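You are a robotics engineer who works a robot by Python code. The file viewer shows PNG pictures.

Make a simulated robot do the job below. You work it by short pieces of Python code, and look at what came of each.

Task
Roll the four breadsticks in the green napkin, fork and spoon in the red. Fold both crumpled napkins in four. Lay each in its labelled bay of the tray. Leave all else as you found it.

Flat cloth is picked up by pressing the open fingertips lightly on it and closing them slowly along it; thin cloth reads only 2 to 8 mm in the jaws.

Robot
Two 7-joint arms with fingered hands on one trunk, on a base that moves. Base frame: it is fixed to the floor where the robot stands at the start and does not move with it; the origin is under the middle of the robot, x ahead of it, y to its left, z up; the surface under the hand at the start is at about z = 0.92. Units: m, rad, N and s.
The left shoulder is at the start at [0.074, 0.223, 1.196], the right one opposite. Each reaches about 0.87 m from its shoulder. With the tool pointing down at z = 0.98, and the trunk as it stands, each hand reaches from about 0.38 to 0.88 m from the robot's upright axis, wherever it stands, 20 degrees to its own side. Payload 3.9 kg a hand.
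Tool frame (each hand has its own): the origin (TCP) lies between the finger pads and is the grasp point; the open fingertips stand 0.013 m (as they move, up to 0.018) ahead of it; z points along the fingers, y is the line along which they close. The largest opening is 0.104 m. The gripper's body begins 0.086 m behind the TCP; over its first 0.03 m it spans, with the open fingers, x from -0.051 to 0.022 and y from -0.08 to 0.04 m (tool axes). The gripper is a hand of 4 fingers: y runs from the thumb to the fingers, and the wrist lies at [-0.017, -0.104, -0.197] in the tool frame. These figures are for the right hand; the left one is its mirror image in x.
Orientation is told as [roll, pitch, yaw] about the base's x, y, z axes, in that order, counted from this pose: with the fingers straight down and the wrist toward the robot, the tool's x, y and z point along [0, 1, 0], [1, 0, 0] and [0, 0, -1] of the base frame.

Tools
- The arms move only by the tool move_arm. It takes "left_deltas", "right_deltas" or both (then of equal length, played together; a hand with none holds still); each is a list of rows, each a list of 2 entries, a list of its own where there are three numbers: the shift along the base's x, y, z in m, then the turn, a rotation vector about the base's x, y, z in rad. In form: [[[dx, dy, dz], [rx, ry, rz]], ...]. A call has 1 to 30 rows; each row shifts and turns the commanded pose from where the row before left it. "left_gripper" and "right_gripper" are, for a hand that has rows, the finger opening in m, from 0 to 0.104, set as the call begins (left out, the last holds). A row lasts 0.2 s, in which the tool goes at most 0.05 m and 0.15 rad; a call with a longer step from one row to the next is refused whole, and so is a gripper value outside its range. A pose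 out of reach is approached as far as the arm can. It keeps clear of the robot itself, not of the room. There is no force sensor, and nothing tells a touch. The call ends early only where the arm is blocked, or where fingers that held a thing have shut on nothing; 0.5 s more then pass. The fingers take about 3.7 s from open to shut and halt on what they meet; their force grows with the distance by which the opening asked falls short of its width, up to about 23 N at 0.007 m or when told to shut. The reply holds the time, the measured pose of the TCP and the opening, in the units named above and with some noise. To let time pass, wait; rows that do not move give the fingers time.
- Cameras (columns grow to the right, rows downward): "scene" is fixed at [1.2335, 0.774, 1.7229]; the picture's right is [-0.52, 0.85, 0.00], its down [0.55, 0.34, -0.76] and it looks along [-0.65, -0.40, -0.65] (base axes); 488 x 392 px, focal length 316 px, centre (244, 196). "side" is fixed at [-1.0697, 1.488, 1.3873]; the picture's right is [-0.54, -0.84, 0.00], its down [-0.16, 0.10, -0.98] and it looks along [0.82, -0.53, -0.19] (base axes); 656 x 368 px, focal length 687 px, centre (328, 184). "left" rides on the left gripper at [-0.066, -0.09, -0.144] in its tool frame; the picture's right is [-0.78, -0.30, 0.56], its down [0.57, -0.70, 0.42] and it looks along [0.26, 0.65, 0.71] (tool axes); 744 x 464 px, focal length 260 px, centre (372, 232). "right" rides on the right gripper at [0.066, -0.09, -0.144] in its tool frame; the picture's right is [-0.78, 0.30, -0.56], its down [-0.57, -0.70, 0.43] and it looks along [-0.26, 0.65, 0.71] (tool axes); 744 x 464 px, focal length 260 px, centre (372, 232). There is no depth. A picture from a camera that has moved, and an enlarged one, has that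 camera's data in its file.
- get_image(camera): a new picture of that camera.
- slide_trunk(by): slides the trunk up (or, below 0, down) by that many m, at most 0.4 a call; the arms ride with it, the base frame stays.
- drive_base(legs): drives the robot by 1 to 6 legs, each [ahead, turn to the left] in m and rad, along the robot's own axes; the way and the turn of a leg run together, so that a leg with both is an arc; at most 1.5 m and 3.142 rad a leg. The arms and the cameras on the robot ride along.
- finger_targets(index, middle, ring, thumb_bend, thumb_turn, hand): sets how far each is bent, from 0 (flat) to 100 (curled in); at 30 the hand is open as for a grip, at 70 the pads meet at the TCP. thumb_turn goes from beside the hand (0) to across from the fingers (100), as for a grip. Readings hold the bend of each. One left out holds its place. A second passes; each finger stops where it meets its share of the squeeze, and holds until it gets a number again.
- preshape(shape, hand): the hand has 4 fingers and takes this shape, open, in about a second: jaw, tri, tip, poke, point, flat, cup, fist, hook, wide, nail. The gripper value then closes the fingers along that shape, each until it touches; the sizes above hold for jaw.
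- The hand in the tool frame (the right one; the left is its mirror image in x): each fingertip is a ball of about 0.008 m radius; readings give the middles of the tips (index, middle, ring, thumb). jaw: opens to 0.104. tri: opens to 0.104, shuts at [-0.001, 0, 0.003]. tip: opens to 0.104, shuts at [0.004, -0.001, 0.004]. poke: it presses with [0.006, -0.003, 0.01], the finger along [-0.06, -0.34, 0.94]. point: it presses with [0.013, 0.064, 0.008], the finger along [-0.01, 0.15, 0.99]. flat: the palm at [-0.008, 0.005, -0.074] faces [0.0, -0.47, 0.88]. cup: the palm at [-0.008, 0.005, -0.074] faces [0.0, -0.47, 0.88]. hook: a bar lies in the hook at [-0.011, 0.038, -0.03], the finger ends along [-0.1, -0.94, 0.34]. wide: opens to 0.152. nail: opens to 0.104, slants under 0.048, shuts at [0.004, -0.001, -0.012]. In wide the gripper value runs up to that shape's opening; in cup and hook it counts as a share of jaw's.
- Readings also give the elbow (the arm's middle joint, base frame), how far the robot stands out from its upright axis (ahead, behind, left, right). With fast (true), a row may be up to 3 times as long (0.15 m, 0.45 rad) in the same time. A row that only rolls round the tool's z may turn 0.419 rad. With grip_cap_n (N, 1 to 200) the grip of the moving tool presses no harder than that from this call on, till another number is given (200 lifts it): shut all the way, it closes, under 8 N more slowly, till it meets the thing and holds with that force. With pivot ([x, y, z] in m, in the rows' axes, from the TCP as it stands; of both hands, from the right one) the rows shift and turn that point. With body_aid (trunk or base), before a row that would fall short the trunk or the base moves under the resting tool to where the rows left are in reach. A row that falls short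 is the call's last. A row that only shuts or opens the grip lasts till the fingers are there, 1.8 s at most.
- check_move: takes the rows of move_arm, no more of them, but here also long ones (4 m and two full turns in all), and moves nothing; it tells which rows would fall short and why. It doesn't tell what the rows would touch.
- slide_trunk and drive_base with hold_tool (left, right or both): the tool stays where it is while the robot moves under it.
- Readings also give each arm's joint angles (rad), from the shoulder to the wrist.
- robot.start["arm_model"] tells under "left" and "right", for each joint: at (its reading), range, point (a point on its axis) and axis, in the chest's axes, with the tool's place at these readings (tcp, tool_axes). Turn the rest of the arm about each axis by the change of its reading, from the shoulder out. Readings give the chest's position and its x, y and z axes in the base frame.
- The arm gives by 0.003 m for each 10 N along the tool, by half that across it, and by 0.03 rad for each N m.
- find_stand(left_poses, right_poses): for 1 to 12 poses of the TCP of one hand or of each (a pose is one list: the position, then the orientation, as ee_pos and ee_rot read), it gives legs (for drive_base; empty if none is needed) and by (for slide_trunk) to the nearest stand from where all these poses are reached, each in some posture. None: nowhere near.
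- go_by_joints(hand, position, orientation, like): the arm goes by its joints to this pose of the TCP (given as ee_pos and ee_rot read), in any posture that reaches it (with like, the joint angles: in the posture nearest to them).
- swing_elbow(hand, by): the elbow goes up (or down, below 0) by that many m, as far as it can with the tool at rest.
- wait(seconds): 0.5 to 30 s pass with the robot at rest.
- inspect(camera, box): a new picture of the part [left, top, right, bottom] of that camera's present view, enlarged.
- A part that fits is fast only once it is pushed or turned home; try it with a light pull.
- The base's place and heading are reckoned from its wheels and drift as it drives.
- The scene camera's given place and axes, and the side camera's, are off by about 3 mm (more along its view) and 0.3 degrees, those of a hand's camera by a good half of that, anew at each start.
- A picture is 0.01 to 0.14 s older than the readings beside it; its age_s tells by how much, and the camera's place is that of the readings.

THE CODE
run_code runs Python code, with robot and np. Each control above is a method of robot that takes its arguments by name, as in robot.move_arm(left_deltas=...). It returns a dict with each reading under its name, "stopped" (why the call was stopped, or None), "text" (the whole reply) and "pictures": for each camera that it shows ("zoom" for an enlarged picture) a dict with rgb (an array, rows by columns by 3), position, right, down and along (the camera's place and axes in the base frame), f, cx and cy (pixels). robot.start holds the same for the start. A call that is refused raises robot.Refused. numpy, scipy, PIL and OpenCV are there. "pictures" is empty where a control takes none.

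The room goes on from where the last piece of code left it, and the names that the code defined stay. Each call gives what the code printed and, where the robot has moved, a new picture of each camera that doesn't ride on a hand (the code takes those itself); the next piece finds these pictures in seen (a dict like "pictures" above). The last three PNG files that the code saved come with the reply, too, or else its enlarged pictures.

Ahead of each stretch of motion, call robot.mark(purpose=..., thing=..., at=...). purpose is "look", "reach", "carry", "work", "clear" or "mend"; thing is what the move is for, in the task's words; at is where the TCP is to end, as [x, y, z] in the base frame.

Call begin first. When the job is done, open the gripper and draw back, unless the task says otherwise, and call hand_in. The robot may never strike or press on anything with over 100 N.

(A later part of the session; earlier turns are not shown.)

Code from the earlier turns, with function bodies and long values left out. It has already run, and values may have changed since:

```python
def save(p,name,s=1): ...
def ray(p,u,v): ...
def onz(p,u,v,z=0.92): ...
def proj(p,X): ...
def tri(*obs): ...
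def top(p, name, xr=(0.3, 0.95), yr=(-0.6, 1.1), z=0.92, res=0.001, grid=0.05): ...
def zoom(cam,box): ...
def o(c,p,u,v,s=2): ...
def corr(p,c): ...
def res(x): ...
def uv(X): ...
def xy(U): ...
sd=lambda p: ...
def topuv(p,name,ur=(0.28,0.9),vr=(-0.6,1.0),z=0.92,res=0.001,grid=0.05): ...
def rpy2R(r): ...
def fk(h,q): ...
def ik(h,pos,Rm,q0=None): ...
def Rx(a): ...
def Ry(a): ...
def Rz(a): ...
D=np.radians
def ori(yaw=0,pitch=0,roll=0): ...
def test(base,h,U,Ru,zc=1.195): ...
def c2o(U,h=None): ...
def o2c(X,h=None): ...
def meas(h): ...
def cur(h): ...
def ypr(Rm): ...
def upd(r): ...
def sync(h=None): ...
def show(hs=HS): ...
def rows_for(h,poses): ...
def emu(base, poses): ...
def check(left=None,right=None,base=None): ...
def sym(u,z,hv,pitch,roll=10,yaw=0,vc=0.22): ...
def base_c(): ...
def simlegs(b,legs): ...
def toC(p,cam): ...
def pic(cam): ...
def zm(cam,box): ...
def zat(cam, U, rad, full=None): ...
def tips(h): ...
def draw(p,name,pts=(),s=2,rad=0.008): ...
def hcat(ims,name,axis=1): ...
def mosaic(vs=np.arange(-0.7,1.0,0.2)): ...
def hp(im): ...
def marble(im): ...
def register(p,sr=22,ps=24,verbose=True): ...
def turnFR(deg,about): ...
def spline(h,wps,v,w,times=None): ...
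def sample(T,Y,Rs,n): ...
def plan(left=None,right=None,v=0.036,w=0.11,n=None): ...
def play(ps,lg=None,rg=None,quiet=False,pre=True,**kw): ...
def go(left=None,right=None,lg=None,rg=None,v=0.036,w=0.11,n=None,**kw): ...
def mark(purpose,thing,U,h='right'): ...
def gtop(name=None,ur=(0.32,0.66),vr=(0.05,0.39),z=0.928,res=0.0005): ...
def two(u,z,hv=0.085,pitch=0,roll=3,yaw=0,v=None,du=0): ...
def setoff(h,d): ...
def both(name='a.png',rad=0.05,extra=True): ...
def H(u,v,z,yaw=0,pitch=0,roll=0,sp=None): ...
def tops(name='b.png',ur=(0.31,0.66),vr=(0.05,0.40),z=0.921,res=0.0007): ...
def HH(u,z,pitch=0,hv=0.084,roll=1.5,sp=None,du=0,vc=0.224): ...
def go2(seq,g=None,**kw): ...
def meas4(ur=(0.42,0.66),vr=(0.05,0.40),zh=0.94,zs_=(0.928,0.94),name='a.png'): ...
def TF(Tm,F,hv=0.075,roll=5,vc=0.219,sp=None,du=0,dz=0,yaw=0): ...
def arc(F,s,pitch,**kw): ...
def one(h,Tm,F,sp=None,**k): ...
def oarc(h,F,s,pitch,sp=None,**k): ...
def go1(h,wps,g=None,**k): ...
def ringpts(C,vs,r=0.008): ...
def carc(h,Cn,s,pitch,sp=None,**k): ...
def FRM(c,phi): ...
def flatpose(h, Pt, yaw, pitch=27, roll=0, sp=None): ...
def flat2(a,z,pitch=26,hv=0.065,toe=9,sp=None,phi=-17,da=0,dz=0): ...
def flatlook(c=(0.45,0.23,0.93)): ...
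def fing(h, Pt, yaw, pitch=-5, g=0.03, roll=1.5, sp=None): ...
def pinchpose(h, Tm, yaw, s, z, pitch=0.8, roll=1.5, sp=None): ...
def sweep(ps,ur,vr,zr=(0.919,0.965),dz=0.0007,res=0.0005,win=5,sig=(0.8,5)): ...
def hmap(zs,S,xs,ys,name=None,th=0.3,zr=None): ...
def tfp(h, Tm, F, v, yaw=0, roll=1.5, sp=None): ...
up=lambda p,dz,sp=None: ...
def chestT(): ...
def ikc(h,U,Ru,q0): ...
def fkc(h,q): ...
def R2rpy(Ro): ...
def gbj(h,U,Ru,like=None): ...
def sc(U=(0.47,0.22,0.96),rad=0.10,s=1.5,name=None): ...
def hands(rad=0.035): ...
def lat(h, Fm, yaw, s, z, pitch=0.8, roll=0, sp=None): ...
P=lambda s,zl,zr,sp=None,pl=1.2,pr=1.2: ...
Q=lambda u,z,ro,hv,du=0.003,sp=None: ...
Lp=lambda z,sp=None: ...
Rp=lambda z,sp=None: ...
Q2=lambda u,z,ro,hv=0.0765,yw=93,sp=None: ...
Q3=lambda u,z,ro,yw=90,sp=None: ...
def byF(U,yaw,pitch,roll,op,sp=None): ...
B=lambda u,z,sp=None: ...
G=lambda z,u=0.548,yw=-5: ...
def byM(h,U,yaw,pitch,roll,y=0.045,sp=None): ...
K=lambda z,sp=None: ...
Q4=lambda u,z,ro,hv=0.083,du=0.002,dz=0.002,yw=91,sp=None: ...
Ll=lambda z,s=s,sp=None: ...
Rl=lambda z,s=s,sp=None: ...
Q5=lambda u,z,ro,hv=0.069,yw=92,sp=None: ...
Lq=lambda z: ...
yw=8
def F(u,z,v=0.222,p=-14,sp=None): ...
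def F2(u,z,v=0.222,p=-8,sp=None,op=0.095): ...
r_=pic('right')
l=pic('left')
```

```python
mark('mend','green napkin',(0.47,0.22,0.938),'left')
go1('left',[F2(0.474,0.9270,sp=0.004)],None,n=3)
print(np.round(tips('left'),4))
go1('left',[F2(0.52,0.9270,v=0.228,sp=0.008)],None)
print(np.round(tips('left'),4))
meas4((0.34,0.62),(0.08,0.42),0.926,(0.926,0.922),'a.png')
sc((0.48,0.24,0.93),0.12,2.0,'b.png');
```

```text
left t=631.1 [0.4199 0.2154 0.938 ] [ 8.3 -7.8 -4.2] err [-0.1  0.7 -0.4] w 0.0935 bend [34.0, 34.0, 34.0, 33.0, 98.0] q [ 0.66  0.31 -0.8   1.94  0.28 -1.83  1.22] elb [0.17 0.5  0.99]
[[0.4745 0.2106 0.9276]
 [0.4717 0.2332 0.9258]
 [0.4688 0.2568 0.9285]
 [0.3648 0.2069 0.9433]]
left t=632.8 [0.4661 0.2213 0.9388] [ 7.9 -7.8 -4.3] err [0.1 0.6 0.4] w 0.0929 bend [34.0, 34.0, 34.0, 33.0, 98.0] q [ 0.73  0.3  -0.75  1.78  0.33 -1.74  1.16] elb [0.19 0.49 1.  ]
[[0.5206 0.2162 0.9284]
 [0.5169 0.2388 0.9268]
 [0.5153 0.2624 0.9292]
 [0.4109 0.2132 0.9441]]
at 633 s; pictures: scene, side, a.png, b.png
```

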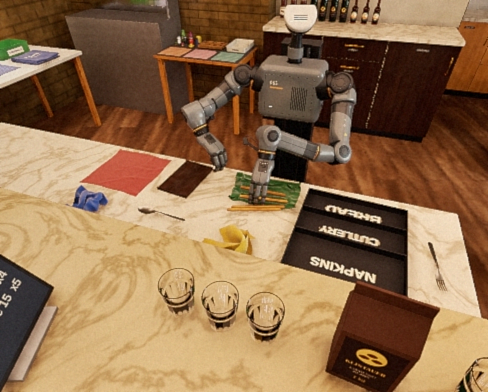

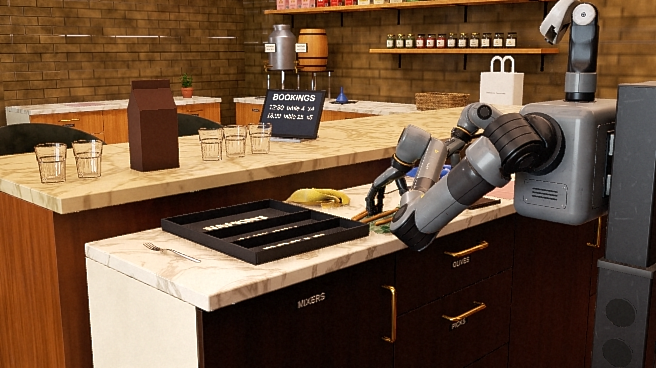

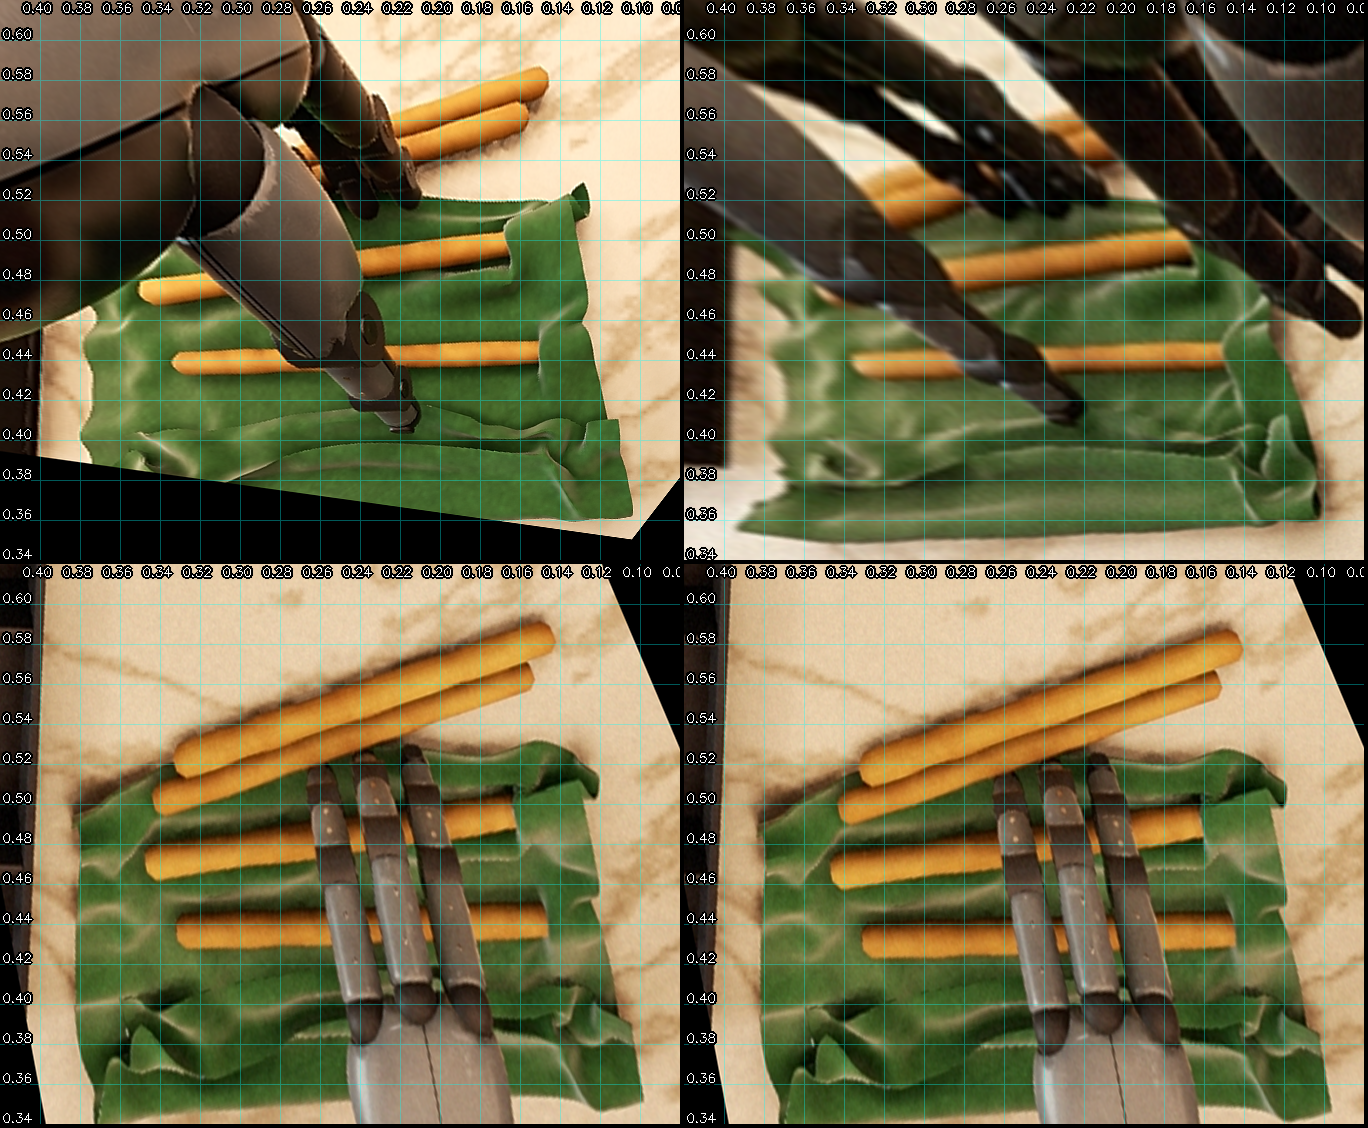

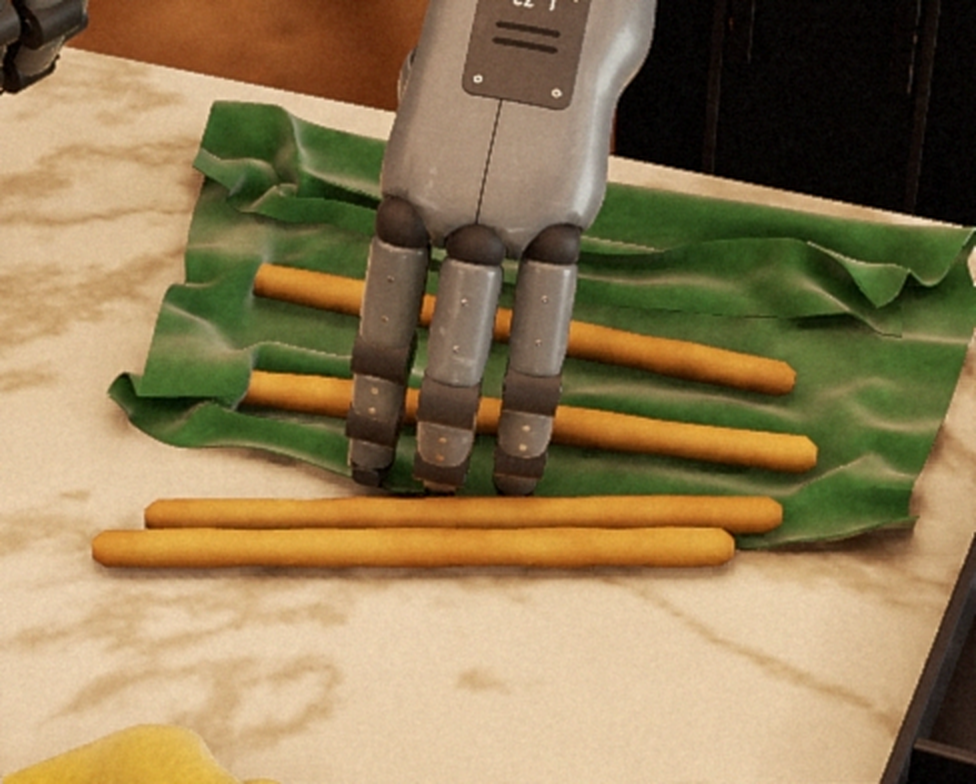

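```python
mark('mend','breadsticks',(0.505,0.235,0.943),'left')
def F3(u,z,v,yaw,p=-8,sp=None,op=0.095): return byF((u,v,z),yaw,p,-4,op,sp)
go1('left',[F3(0.521,0.932,0.229,8,sp=0.005),F3(0.54,0.9315,0.238,5,sp=0.012),F3(0.56,0.9315,0.24,1,sp=0.01)],None)
mark('mend','breadstick',(0.487,0.257,0.975),'left')
def thumbpose(h,U,yaw,pitch,roll,op,sp=None):
    Rm=ori(yaw,pitch,roll); p=np.array(U)-Rm@np.array([0,-(op/2+0.008),0.003]); return H(p[0],p[1],p[2],yaw,pitch,roll,sp)
go(left=[F3(0.553,0.955,0.24,1),H(0.49,0.257,0.978,7,0,-4)],right=[H(0.43,0.07,0.99,70,5,0),thumbpose('right',(0.467,0.134,0.962),80,18,0,0.03)],lg=0.024,rg=0.03,n=12)
meas4((0.38,0.62),(0.08,0.42),0.927,(0.926,0.922),'a.png')
hcat([hands(0.05),sc((0.48,0.24,0.93),0.12,1.5)],'b.png',0);
```

```text
left t=634.3 [0.5054 0.2397 0.9428] [ 1.  -8.2 -4.1] err [-0.1  0.4 -0.1] w 0.0933 bend [34.0, 33.0, 34.0, 33.0, 98.0] q [ 0.8   0.35 -0.71  1.68  0.45 -1.63  0.99] elb [0.2  0.5  1.02]
left t=637.1 [0.4901 0.2572 0.9784] [ 6.9 -0.1 -4.2] err [0.1 0.2 0.4] w 0.0253 bend [61.0, 61.0, 61.0, 60.0, 100.0] q [ 0.74  0.4  -0.71  1.87  0.3  -1.7   1.1 ] elb [0.19 0.52 1.01]
right t=637.1 [0.4706 0.1562 0.9717] [80.1 18.2  0.2] err [-0.   1.6 -0.3] w 0.0277 bend [58.0, 58.0, 59.0, 60.0, 100.0] q [ 0.58  0.57 -0.28  1.78  1.45 -1.36 -0.68] elb [ 0.15 -0.12  1.01]
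at 637 s; pictures: scene, side, a.png, b.png
```

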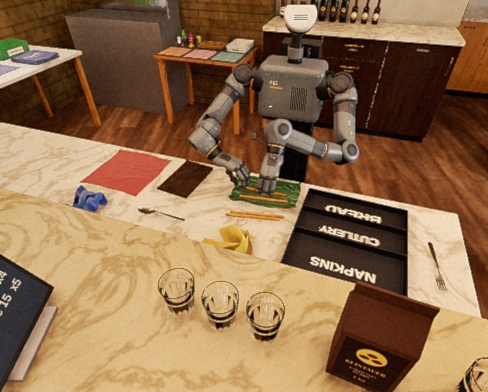

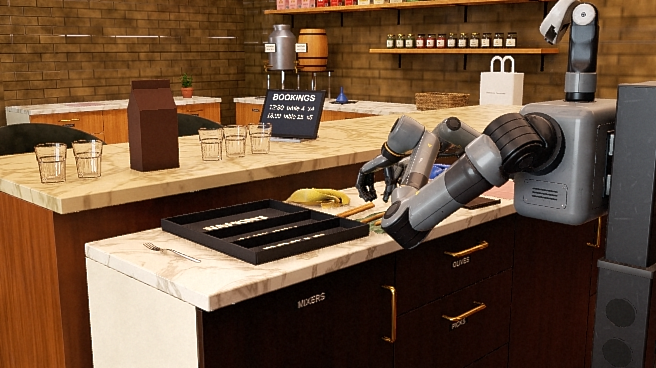

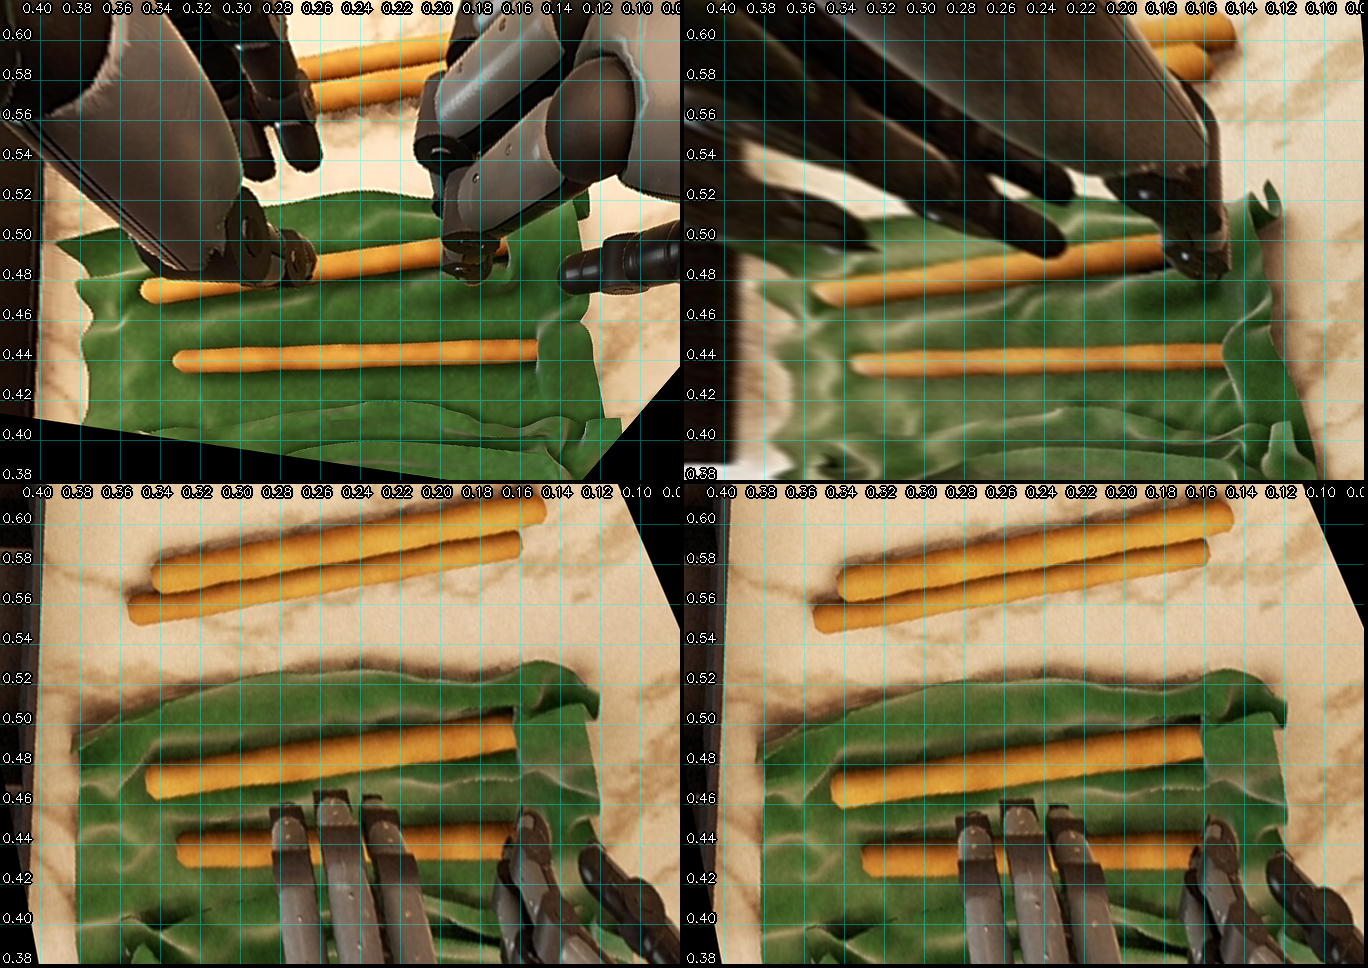

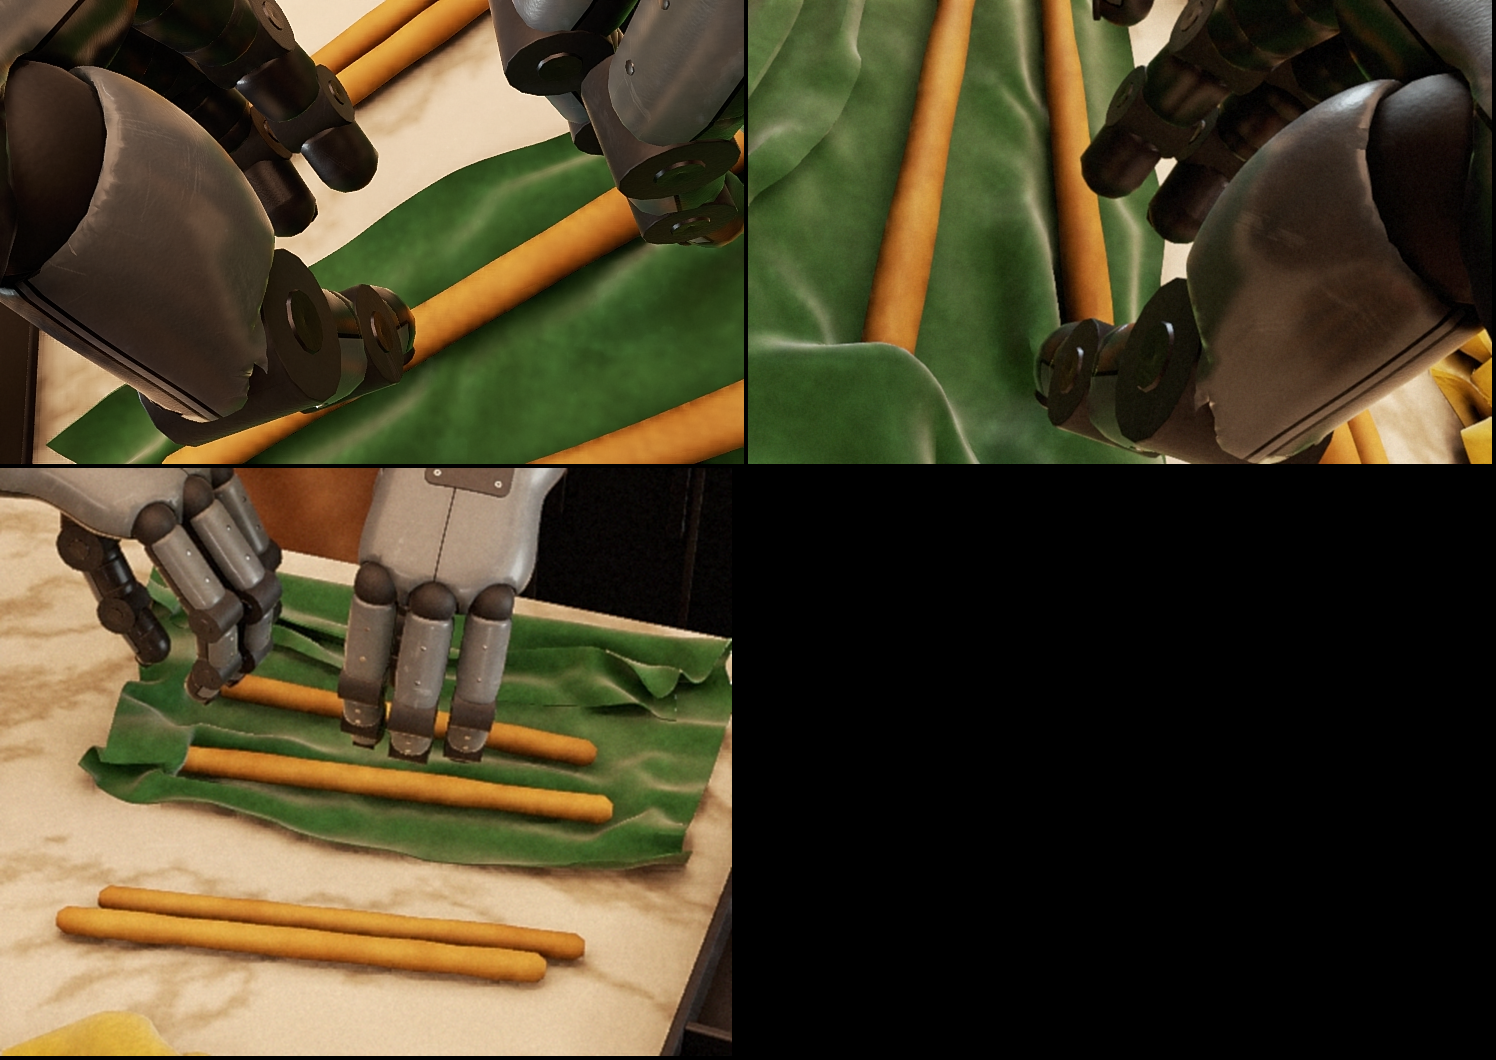

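```python
mark('mend','breadstick',(0.4845,0.257,0.933),'left')
go(left=[H(0.4845,0.257,0.950,7.4,0,-4),H(0.4845,0.257,0.9325,7.4,0,-4,0.01)],right=[thumbpose('right',(0.466,0.137,0.945),80,22,0,0.04),thumbpose('right',(0.466,0.137,0.9275),80,22,0,0.04,0.01)],rg=0.04)
print(np.round(tips('right'),4)); print(np.round(tips('left'),4))
hcat([hands(0.04),sc((0.48,0.22,0.93),0.10,1.5)],'b.png',0);
```

```text
left t=638.3 [0.4838 0.2576 0.9323] [ 7.5 -0.1 -4.1] err [-0.7  0.6 -0.2] w 0.0253 bend [61.0, 61.0, 61.0, 60.0, 100.0] q [ 0.67  0.42 -0.78  1.85  0.24 -1.61  1.14] elb [0.17 0.53 1.  ]
right t=638.3 [0.4704 0.1617 0.9424] [80.1 21.6  0.1] err [0.1 0.2 1.6] w 0.0374 bend [55.0, 55.0, 55.0, 56.0, 100.0] q [ 0.52  0.54 -0.28  1.75  1.46 -1.3  -0.77] elb [ 0.14 -0.12  0.99]
[[0.4656 0.1898 0.9485]
 [0.4857 0.1869 0.9496]
 [0.5061 0.1817 0.9524]
 [0.4657 0.1374 0.9289]]
[[0.5048 0.2515 0.9292]
 [0.5008 0.2706 0.9275]
 [0.4993 0.2903 0.9296]
 [0.4629 0.2548 0.9292]]
at 638 s; pictures: scene, side, b.png
```

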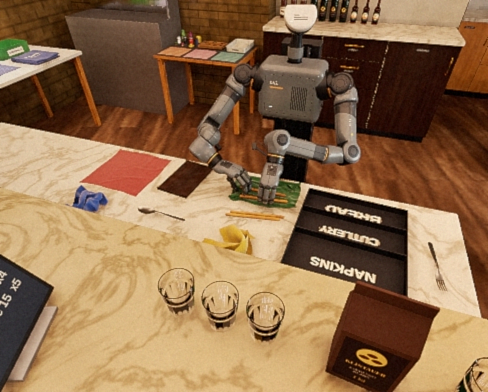

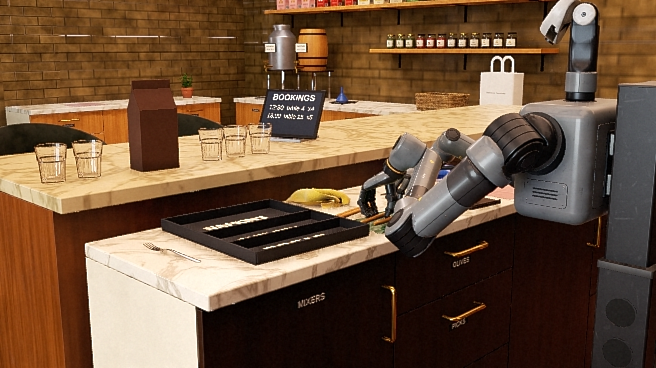

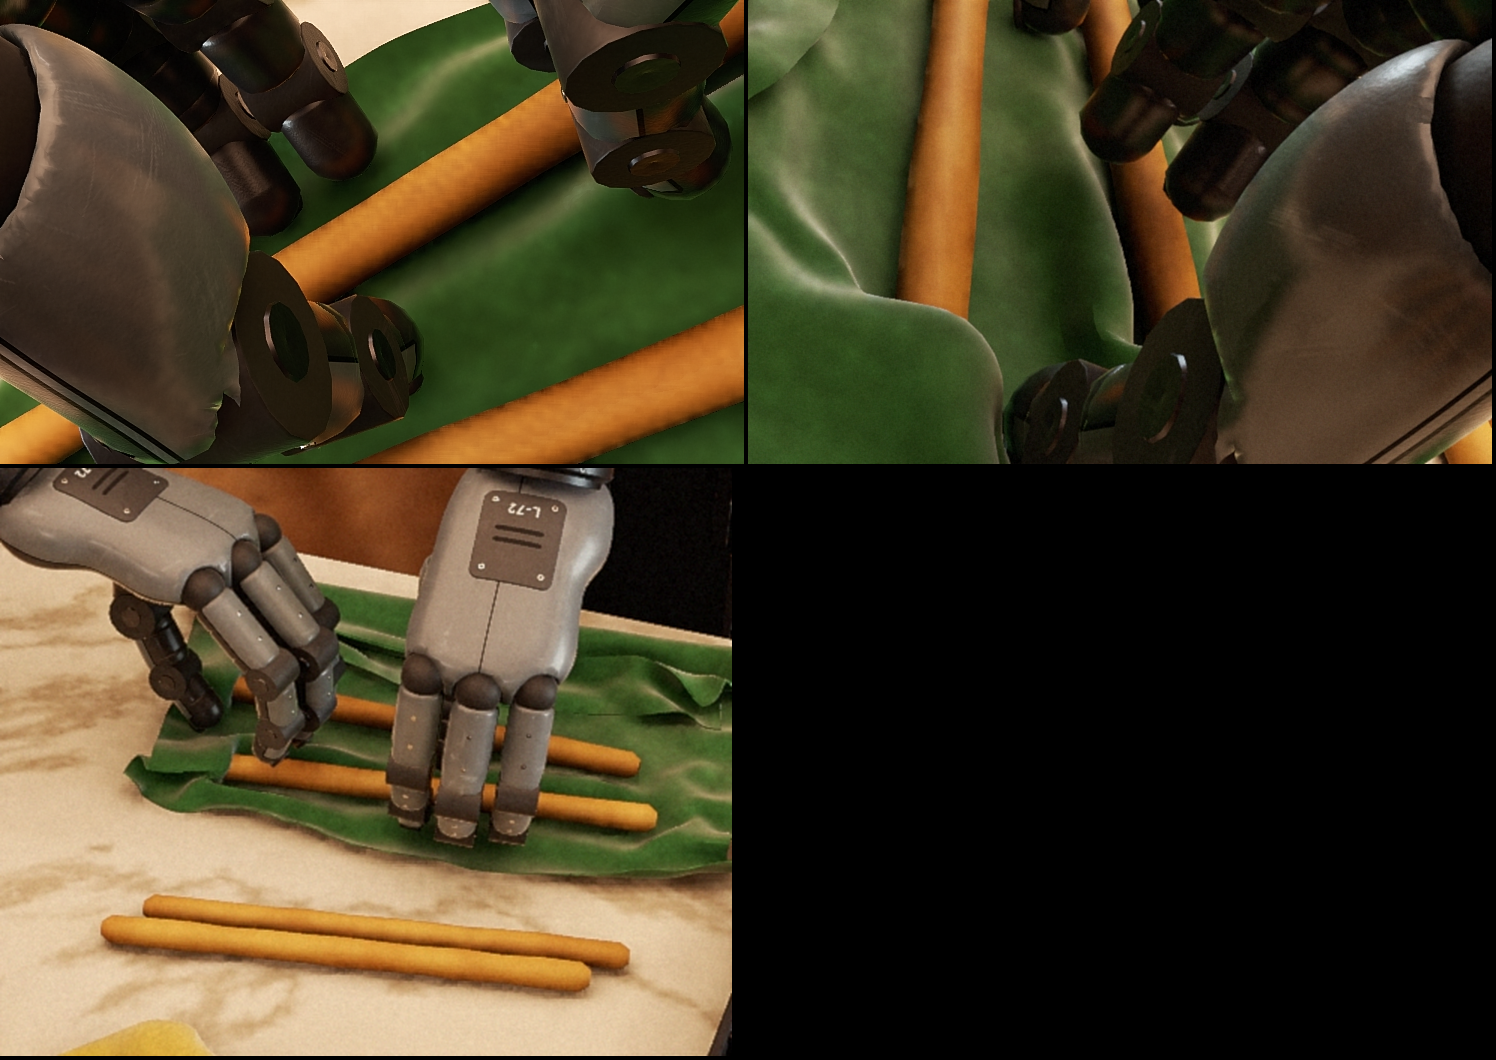

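```python
go1('left',[H(0.4845,0.257,0.9332,7.4,0,-4)],0.0,n=2,grip_cap_n=8)
print(np.round(tips('left'),4))
d=np.array([-np.sin(D(7.4)),np.cos(D(7.4))])
def PB(s,z,sp=None): return H(0.4845+d[0]*s,0.257+d[1]*s,z,7.4,0,-4,sp)
go1('left',[PB(0.002,0.938,0.004),PB(0.015,0.941,0.007),PB(0.033,0.942,0.007)],None)
hcat([hands(0.05),sc((0.48,0.24,0.93),0.11,1.5)],'b.png',0);
```

```text
left t=640.8 [0.4843 0.257  0.9332] [ 7.3 -0.1 -4.2] err [-0.2  0.  -0. ] w 0.0061 bend [69.0, 70.0, 71.0, 65.0, 100.0] q [ 0.67  0.42 -0.77  1.85  0.24 -1.61  1.14] elb [0.17 0.53 1.  ]
[[0.4953 0.2505 0.9304]
 [0.4913 0.2687 0.9283]
 [0.4865 0.2878 0.9308]
 [0.4688 0.2556 0.9299]]
left t=642.5 [0.4802 0.2899 0.9418] [ 7.3 -0.2 -4.2] err [-0.   0.2 -0.2] w 0.0061 bend [69.0, 70.0, 71.0, 65.0, 100.0] q [ 0.62  0.48 -0.71  1.92  0.27 -1.62  1.09] elb [0.16 0.55 1.  ]
at 643 s; pictures: scene, side, b.png
```

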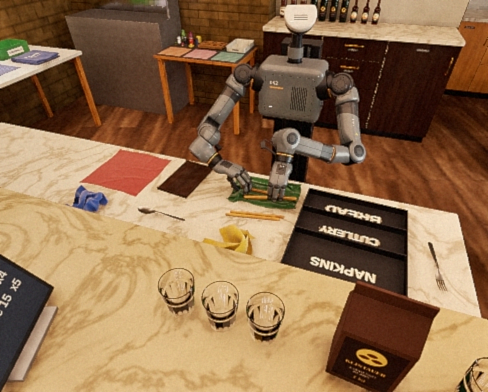

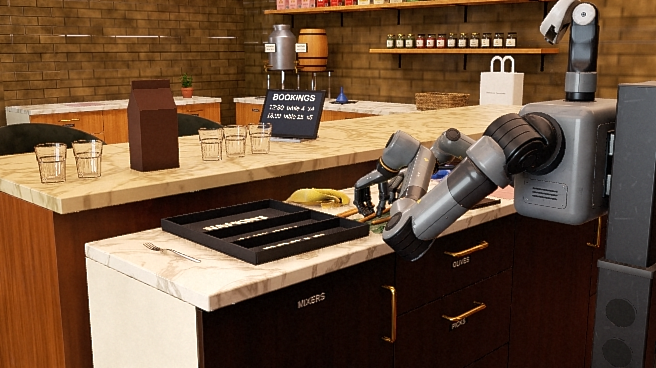

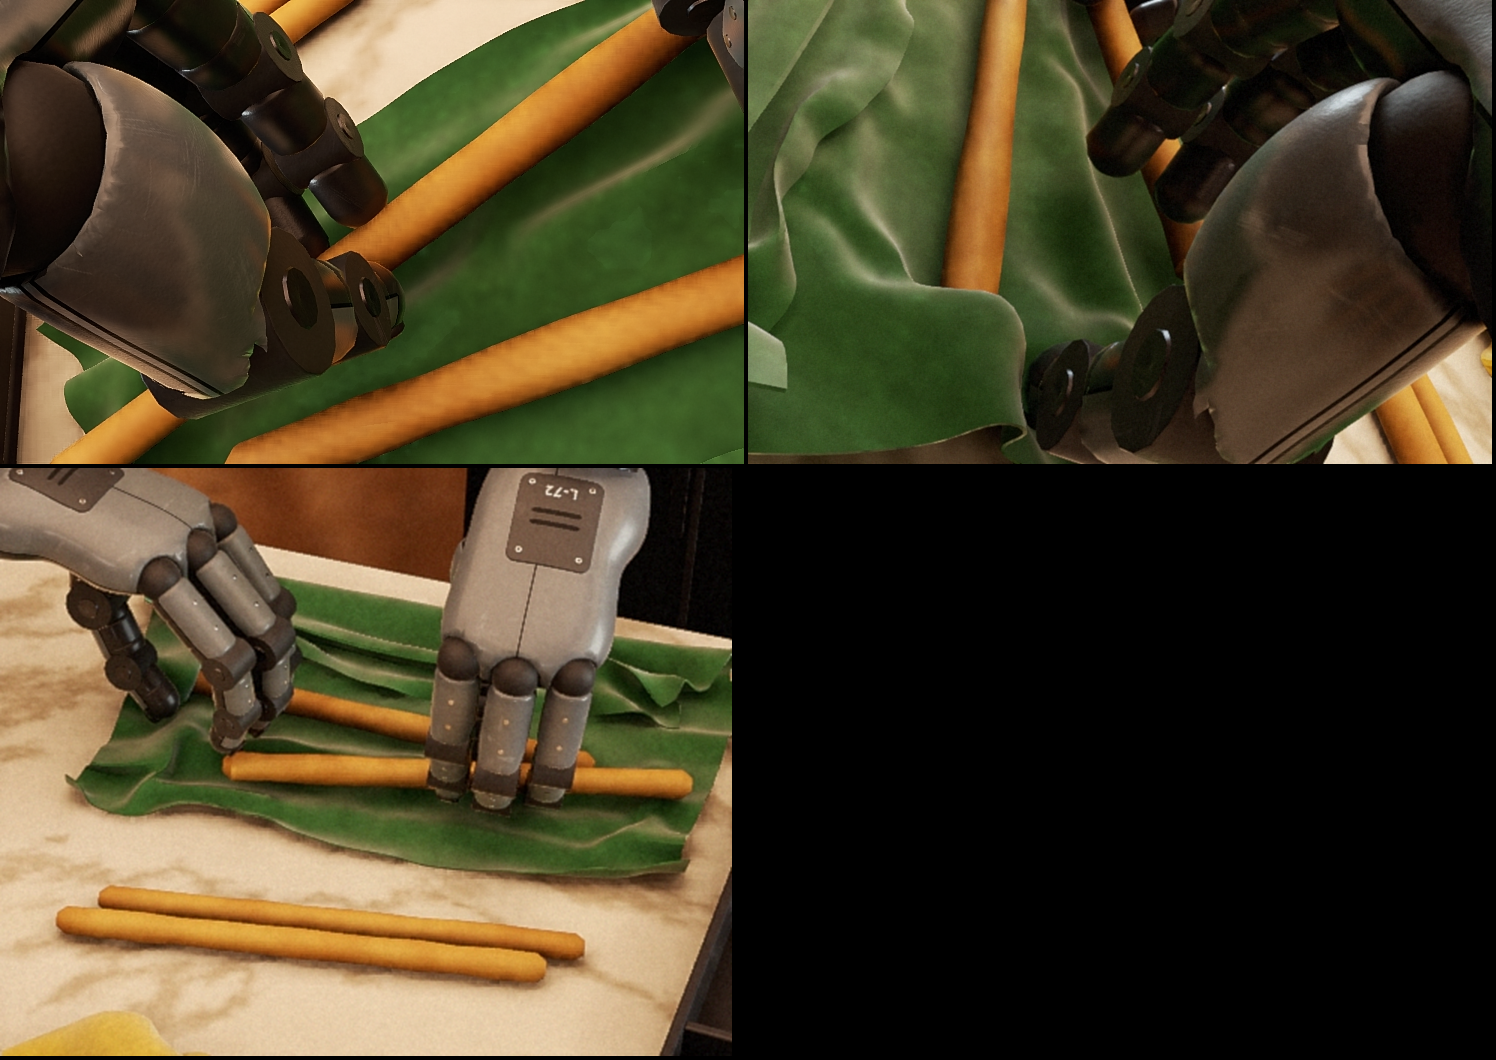

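```python
meas4((0.40,0.56),(0.10,0.42),0.937,(0.937,0.922),'a.png')
```

```text
at 643 s; pictures: a.png
```

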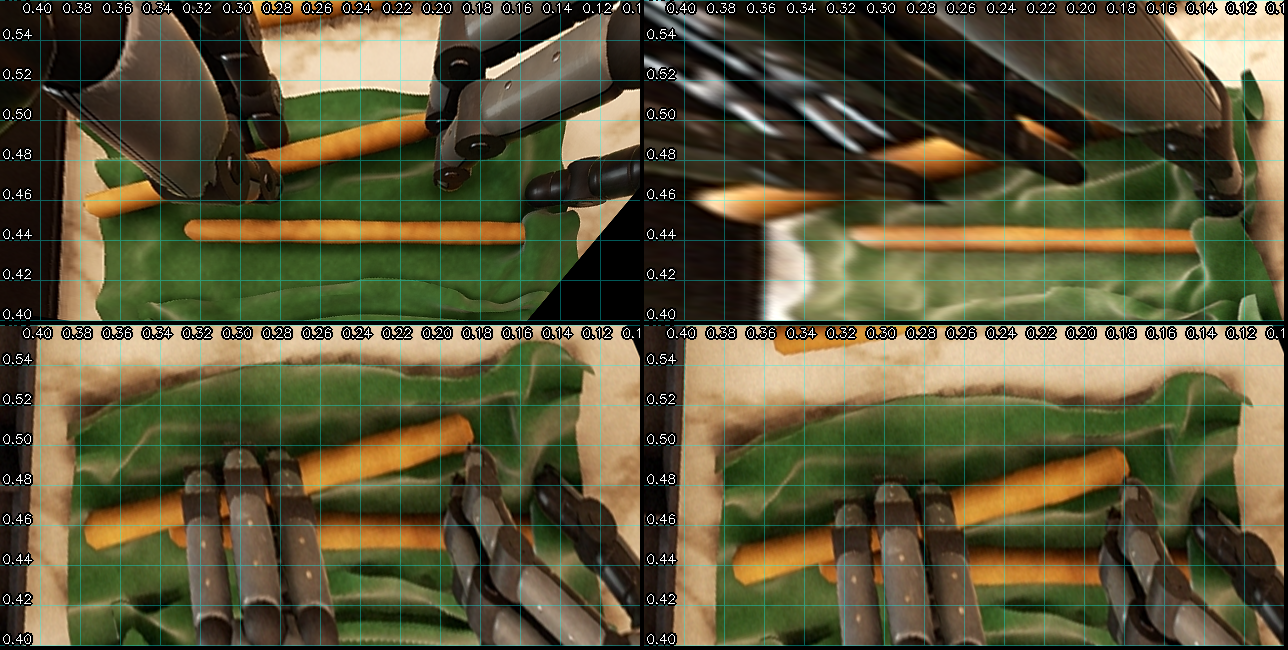

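```python
mark('mend','breadstick',(0.485,0.261,0.934),'left')
go1('left',[H(0.4825,0.286,0.9385,1,0,-4),H(0.485,0.261,0.9365,-6,0,-4,0.012),H(0.485,0.261,0.9345,-6,0,-4,0.004)],None)
go(left=[H(0.485,0.261,0.9355,-6,0,-4)],lg=0.022,n=3)
mark('mend','breadstick',(0.44,0.243,0.933),'left')
go1('left',[H(0.485,0.261,0.952,-5,0,-4),H(0.462,0.257,0.962,-2,0,-4),H(0.441,0.252,0.955,0,0,-4)],None)
meas4((0.38,0.56),(0.10,0.42),0.928,(0.928,0.922),'a.png')
```

```text
left t=643.7 [0.4849 0.2603 0.9347] [-5.7  0.2 -4.4] err [-0.1 -0.7  0.2] w 0.0061 bend [69.0, 70.0, 71.0, 65.0, 100.0] q [ 0.65  0.48 -0.73  1.89  0.36 -1.48  0.93] elb [0.17 0.55 1.  ]
left t=645.2 [0.4848 0.2604 0.9357] [-5.7  0.2 -4.4] err [-0.2 -0.6  0.2] w 0.0236 bend [62.0, 62.0, 62.0, 61.0, 100.0] q [ 0.65  0.48 -0.73  1.89  0.37 -1.49  0.93] elb [0.17 0.55 1.  ]
left t=646.2 [0.4409 0.2525 0.9555] [-0.   0.1 -4.2] err [-0.1  0.5  0.5] w 0.0234 bend [62.0, 62.0, 62.0, 61.0, 100.0] q [ 0.62  0.47 -0.76  2.04  0.29 -1.66  1.07] elb [0.16 0.55 1.  ]
at 646 s; pictures: scene, side, a.png
```

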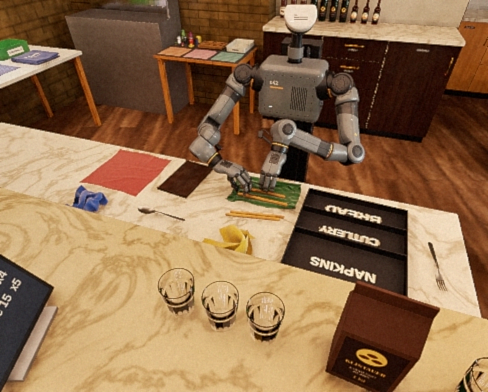

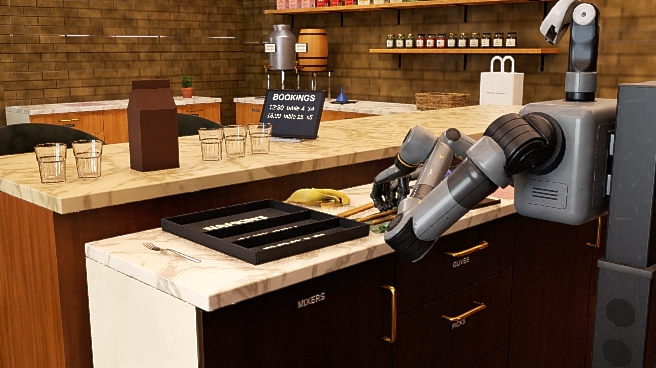

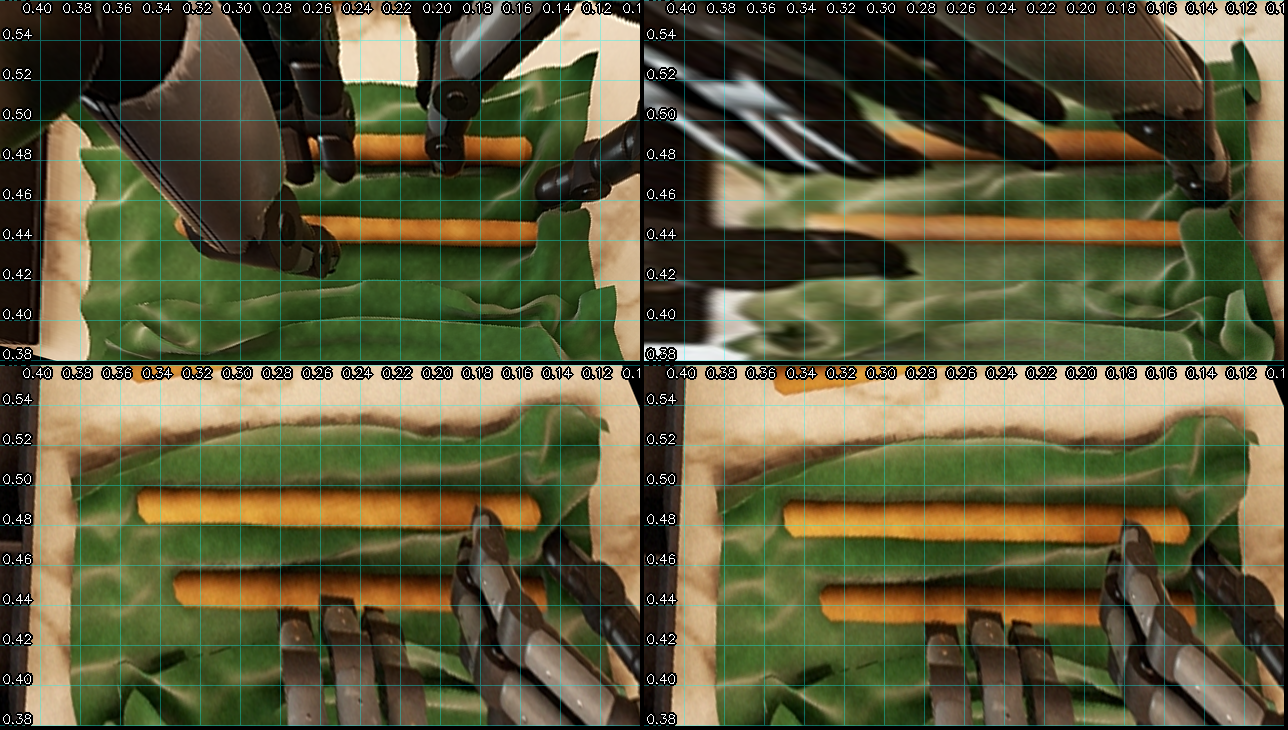

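```python
go1('left',[H(0.4465,0.246,0.945,-3,0,-4),H(0.4465,0.246,0.9327,-3,0,-4,0.008)],None)
go1('left',[H(0.4465,0.246,0.9332,-3,0,-4)],0.0,n=2,grip_cap_n=8)
print(np.round(tips('left'),4))
go1('left',[H(0.4465,0.248,0.938,-3,0,-4,0.004),H(0.4465,0.262,0.941,-3,0,-4,0.007),H(0.4465,0.279,0.942,-3,0,-4,0.007)],None)
meas4((0.38,0.56),(0.10,0.42),0.937,(0.937,0.922),'a.png')
hcat([hands(0.05),sc((0.46,0.24,0.93),0.11,1.5)],'b.png',0);
```

```text
left t=647.1 [0.446  0.2459 0.9328] [-3.1  0.1 -4.3] err [-0.5 -0.1  0.1] w 0.0234 bend [62.0, 62.0, 62.0, 61.0, 100.0] q [ 0.6   0.47 -0.79  2.    0.29 -1.57  1.03] elb [0.16 0.55 0.99]
left t=648.7 [0.446  0.2459 0.9336] [-3.1  0.1 -4.2] err [-0.5 -0.1  0.4] w 0.0068 bend [69.0, 69.0, 70.0, 66.0, 100.0] q [ 0.6   0.47 -0.79  2.    0.29 -1.57  1.03] elb [0.16 0.55 0.99]
[[0.4552 0.237  0.9307]
 [0.4557 0.2564 0.9294]
 [0.4538 0.275  0.9313]
 [0.4339 0.247  0.9325]]
STOPPED: stopped in row 6 (left hand): the held thing left the tool; the commanded pose is now the measured one
t: 651.2
left_ee_pos: [0.3773, 0.3748, 0.9442]
left_ee_rot: [-0.075, 0.0, 0.166]
left_grip_width: 0.0
left_shape: jaw
left_bend: [71.0, 71.0, 71.0, 70.0, 100.0]
left_fingertips: [[-0.0069, 0.0048, 0.0039], [0.011, 0.0033, 0.0034], [0.0297, 0.0041, 0.0005], [0.0007, -0.0049, 0.0023]]
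left_joint angles: [0.562, 0.532, -0.719, 2.059, 0.332, -1.576, 0.984]
left_elbow: [0.0189, 0.5841, 0.993]
right_ee_pos: [0.4237, 0.2681, 0.9478]
right_ee_rot: [0.005, -0.384, 1.618]
right_grip_width: 0.0393
right_shape: jaw
right_bend: [55.0, 55.0, 55.0, 54.0, 100.0]
right_fingertips: [[0.0096, 0.0272, 0.0042], [-
left t=651.2 [0.4467 0.2789 0.9422] [-3.1 -0.  -4.3] err [ 0.2 -0.1  0.2] w 0.0 bend [71.0, 71.0, 71.0, 70.0, 100.0] q [ 0.56  0.53 -0.72  2.06  0.33 -1.58  0.98] elb [0.14 0.57 0.99]
left t=652.0 [0.4467 0.2786 0.9421] [-3.1 -0.  -4.3] err [ 0.2 -0.4  0.1] w 0.0 bend [70.0, 71.0, 71.0, 71.0, 100.0] q [ 0.56  0.53 -0.72  2.06  0.33 -1.58  0.98] elb [0.14 0.57 0.99]
at 652 s; pictures: scene, side, a.png, b.png
```

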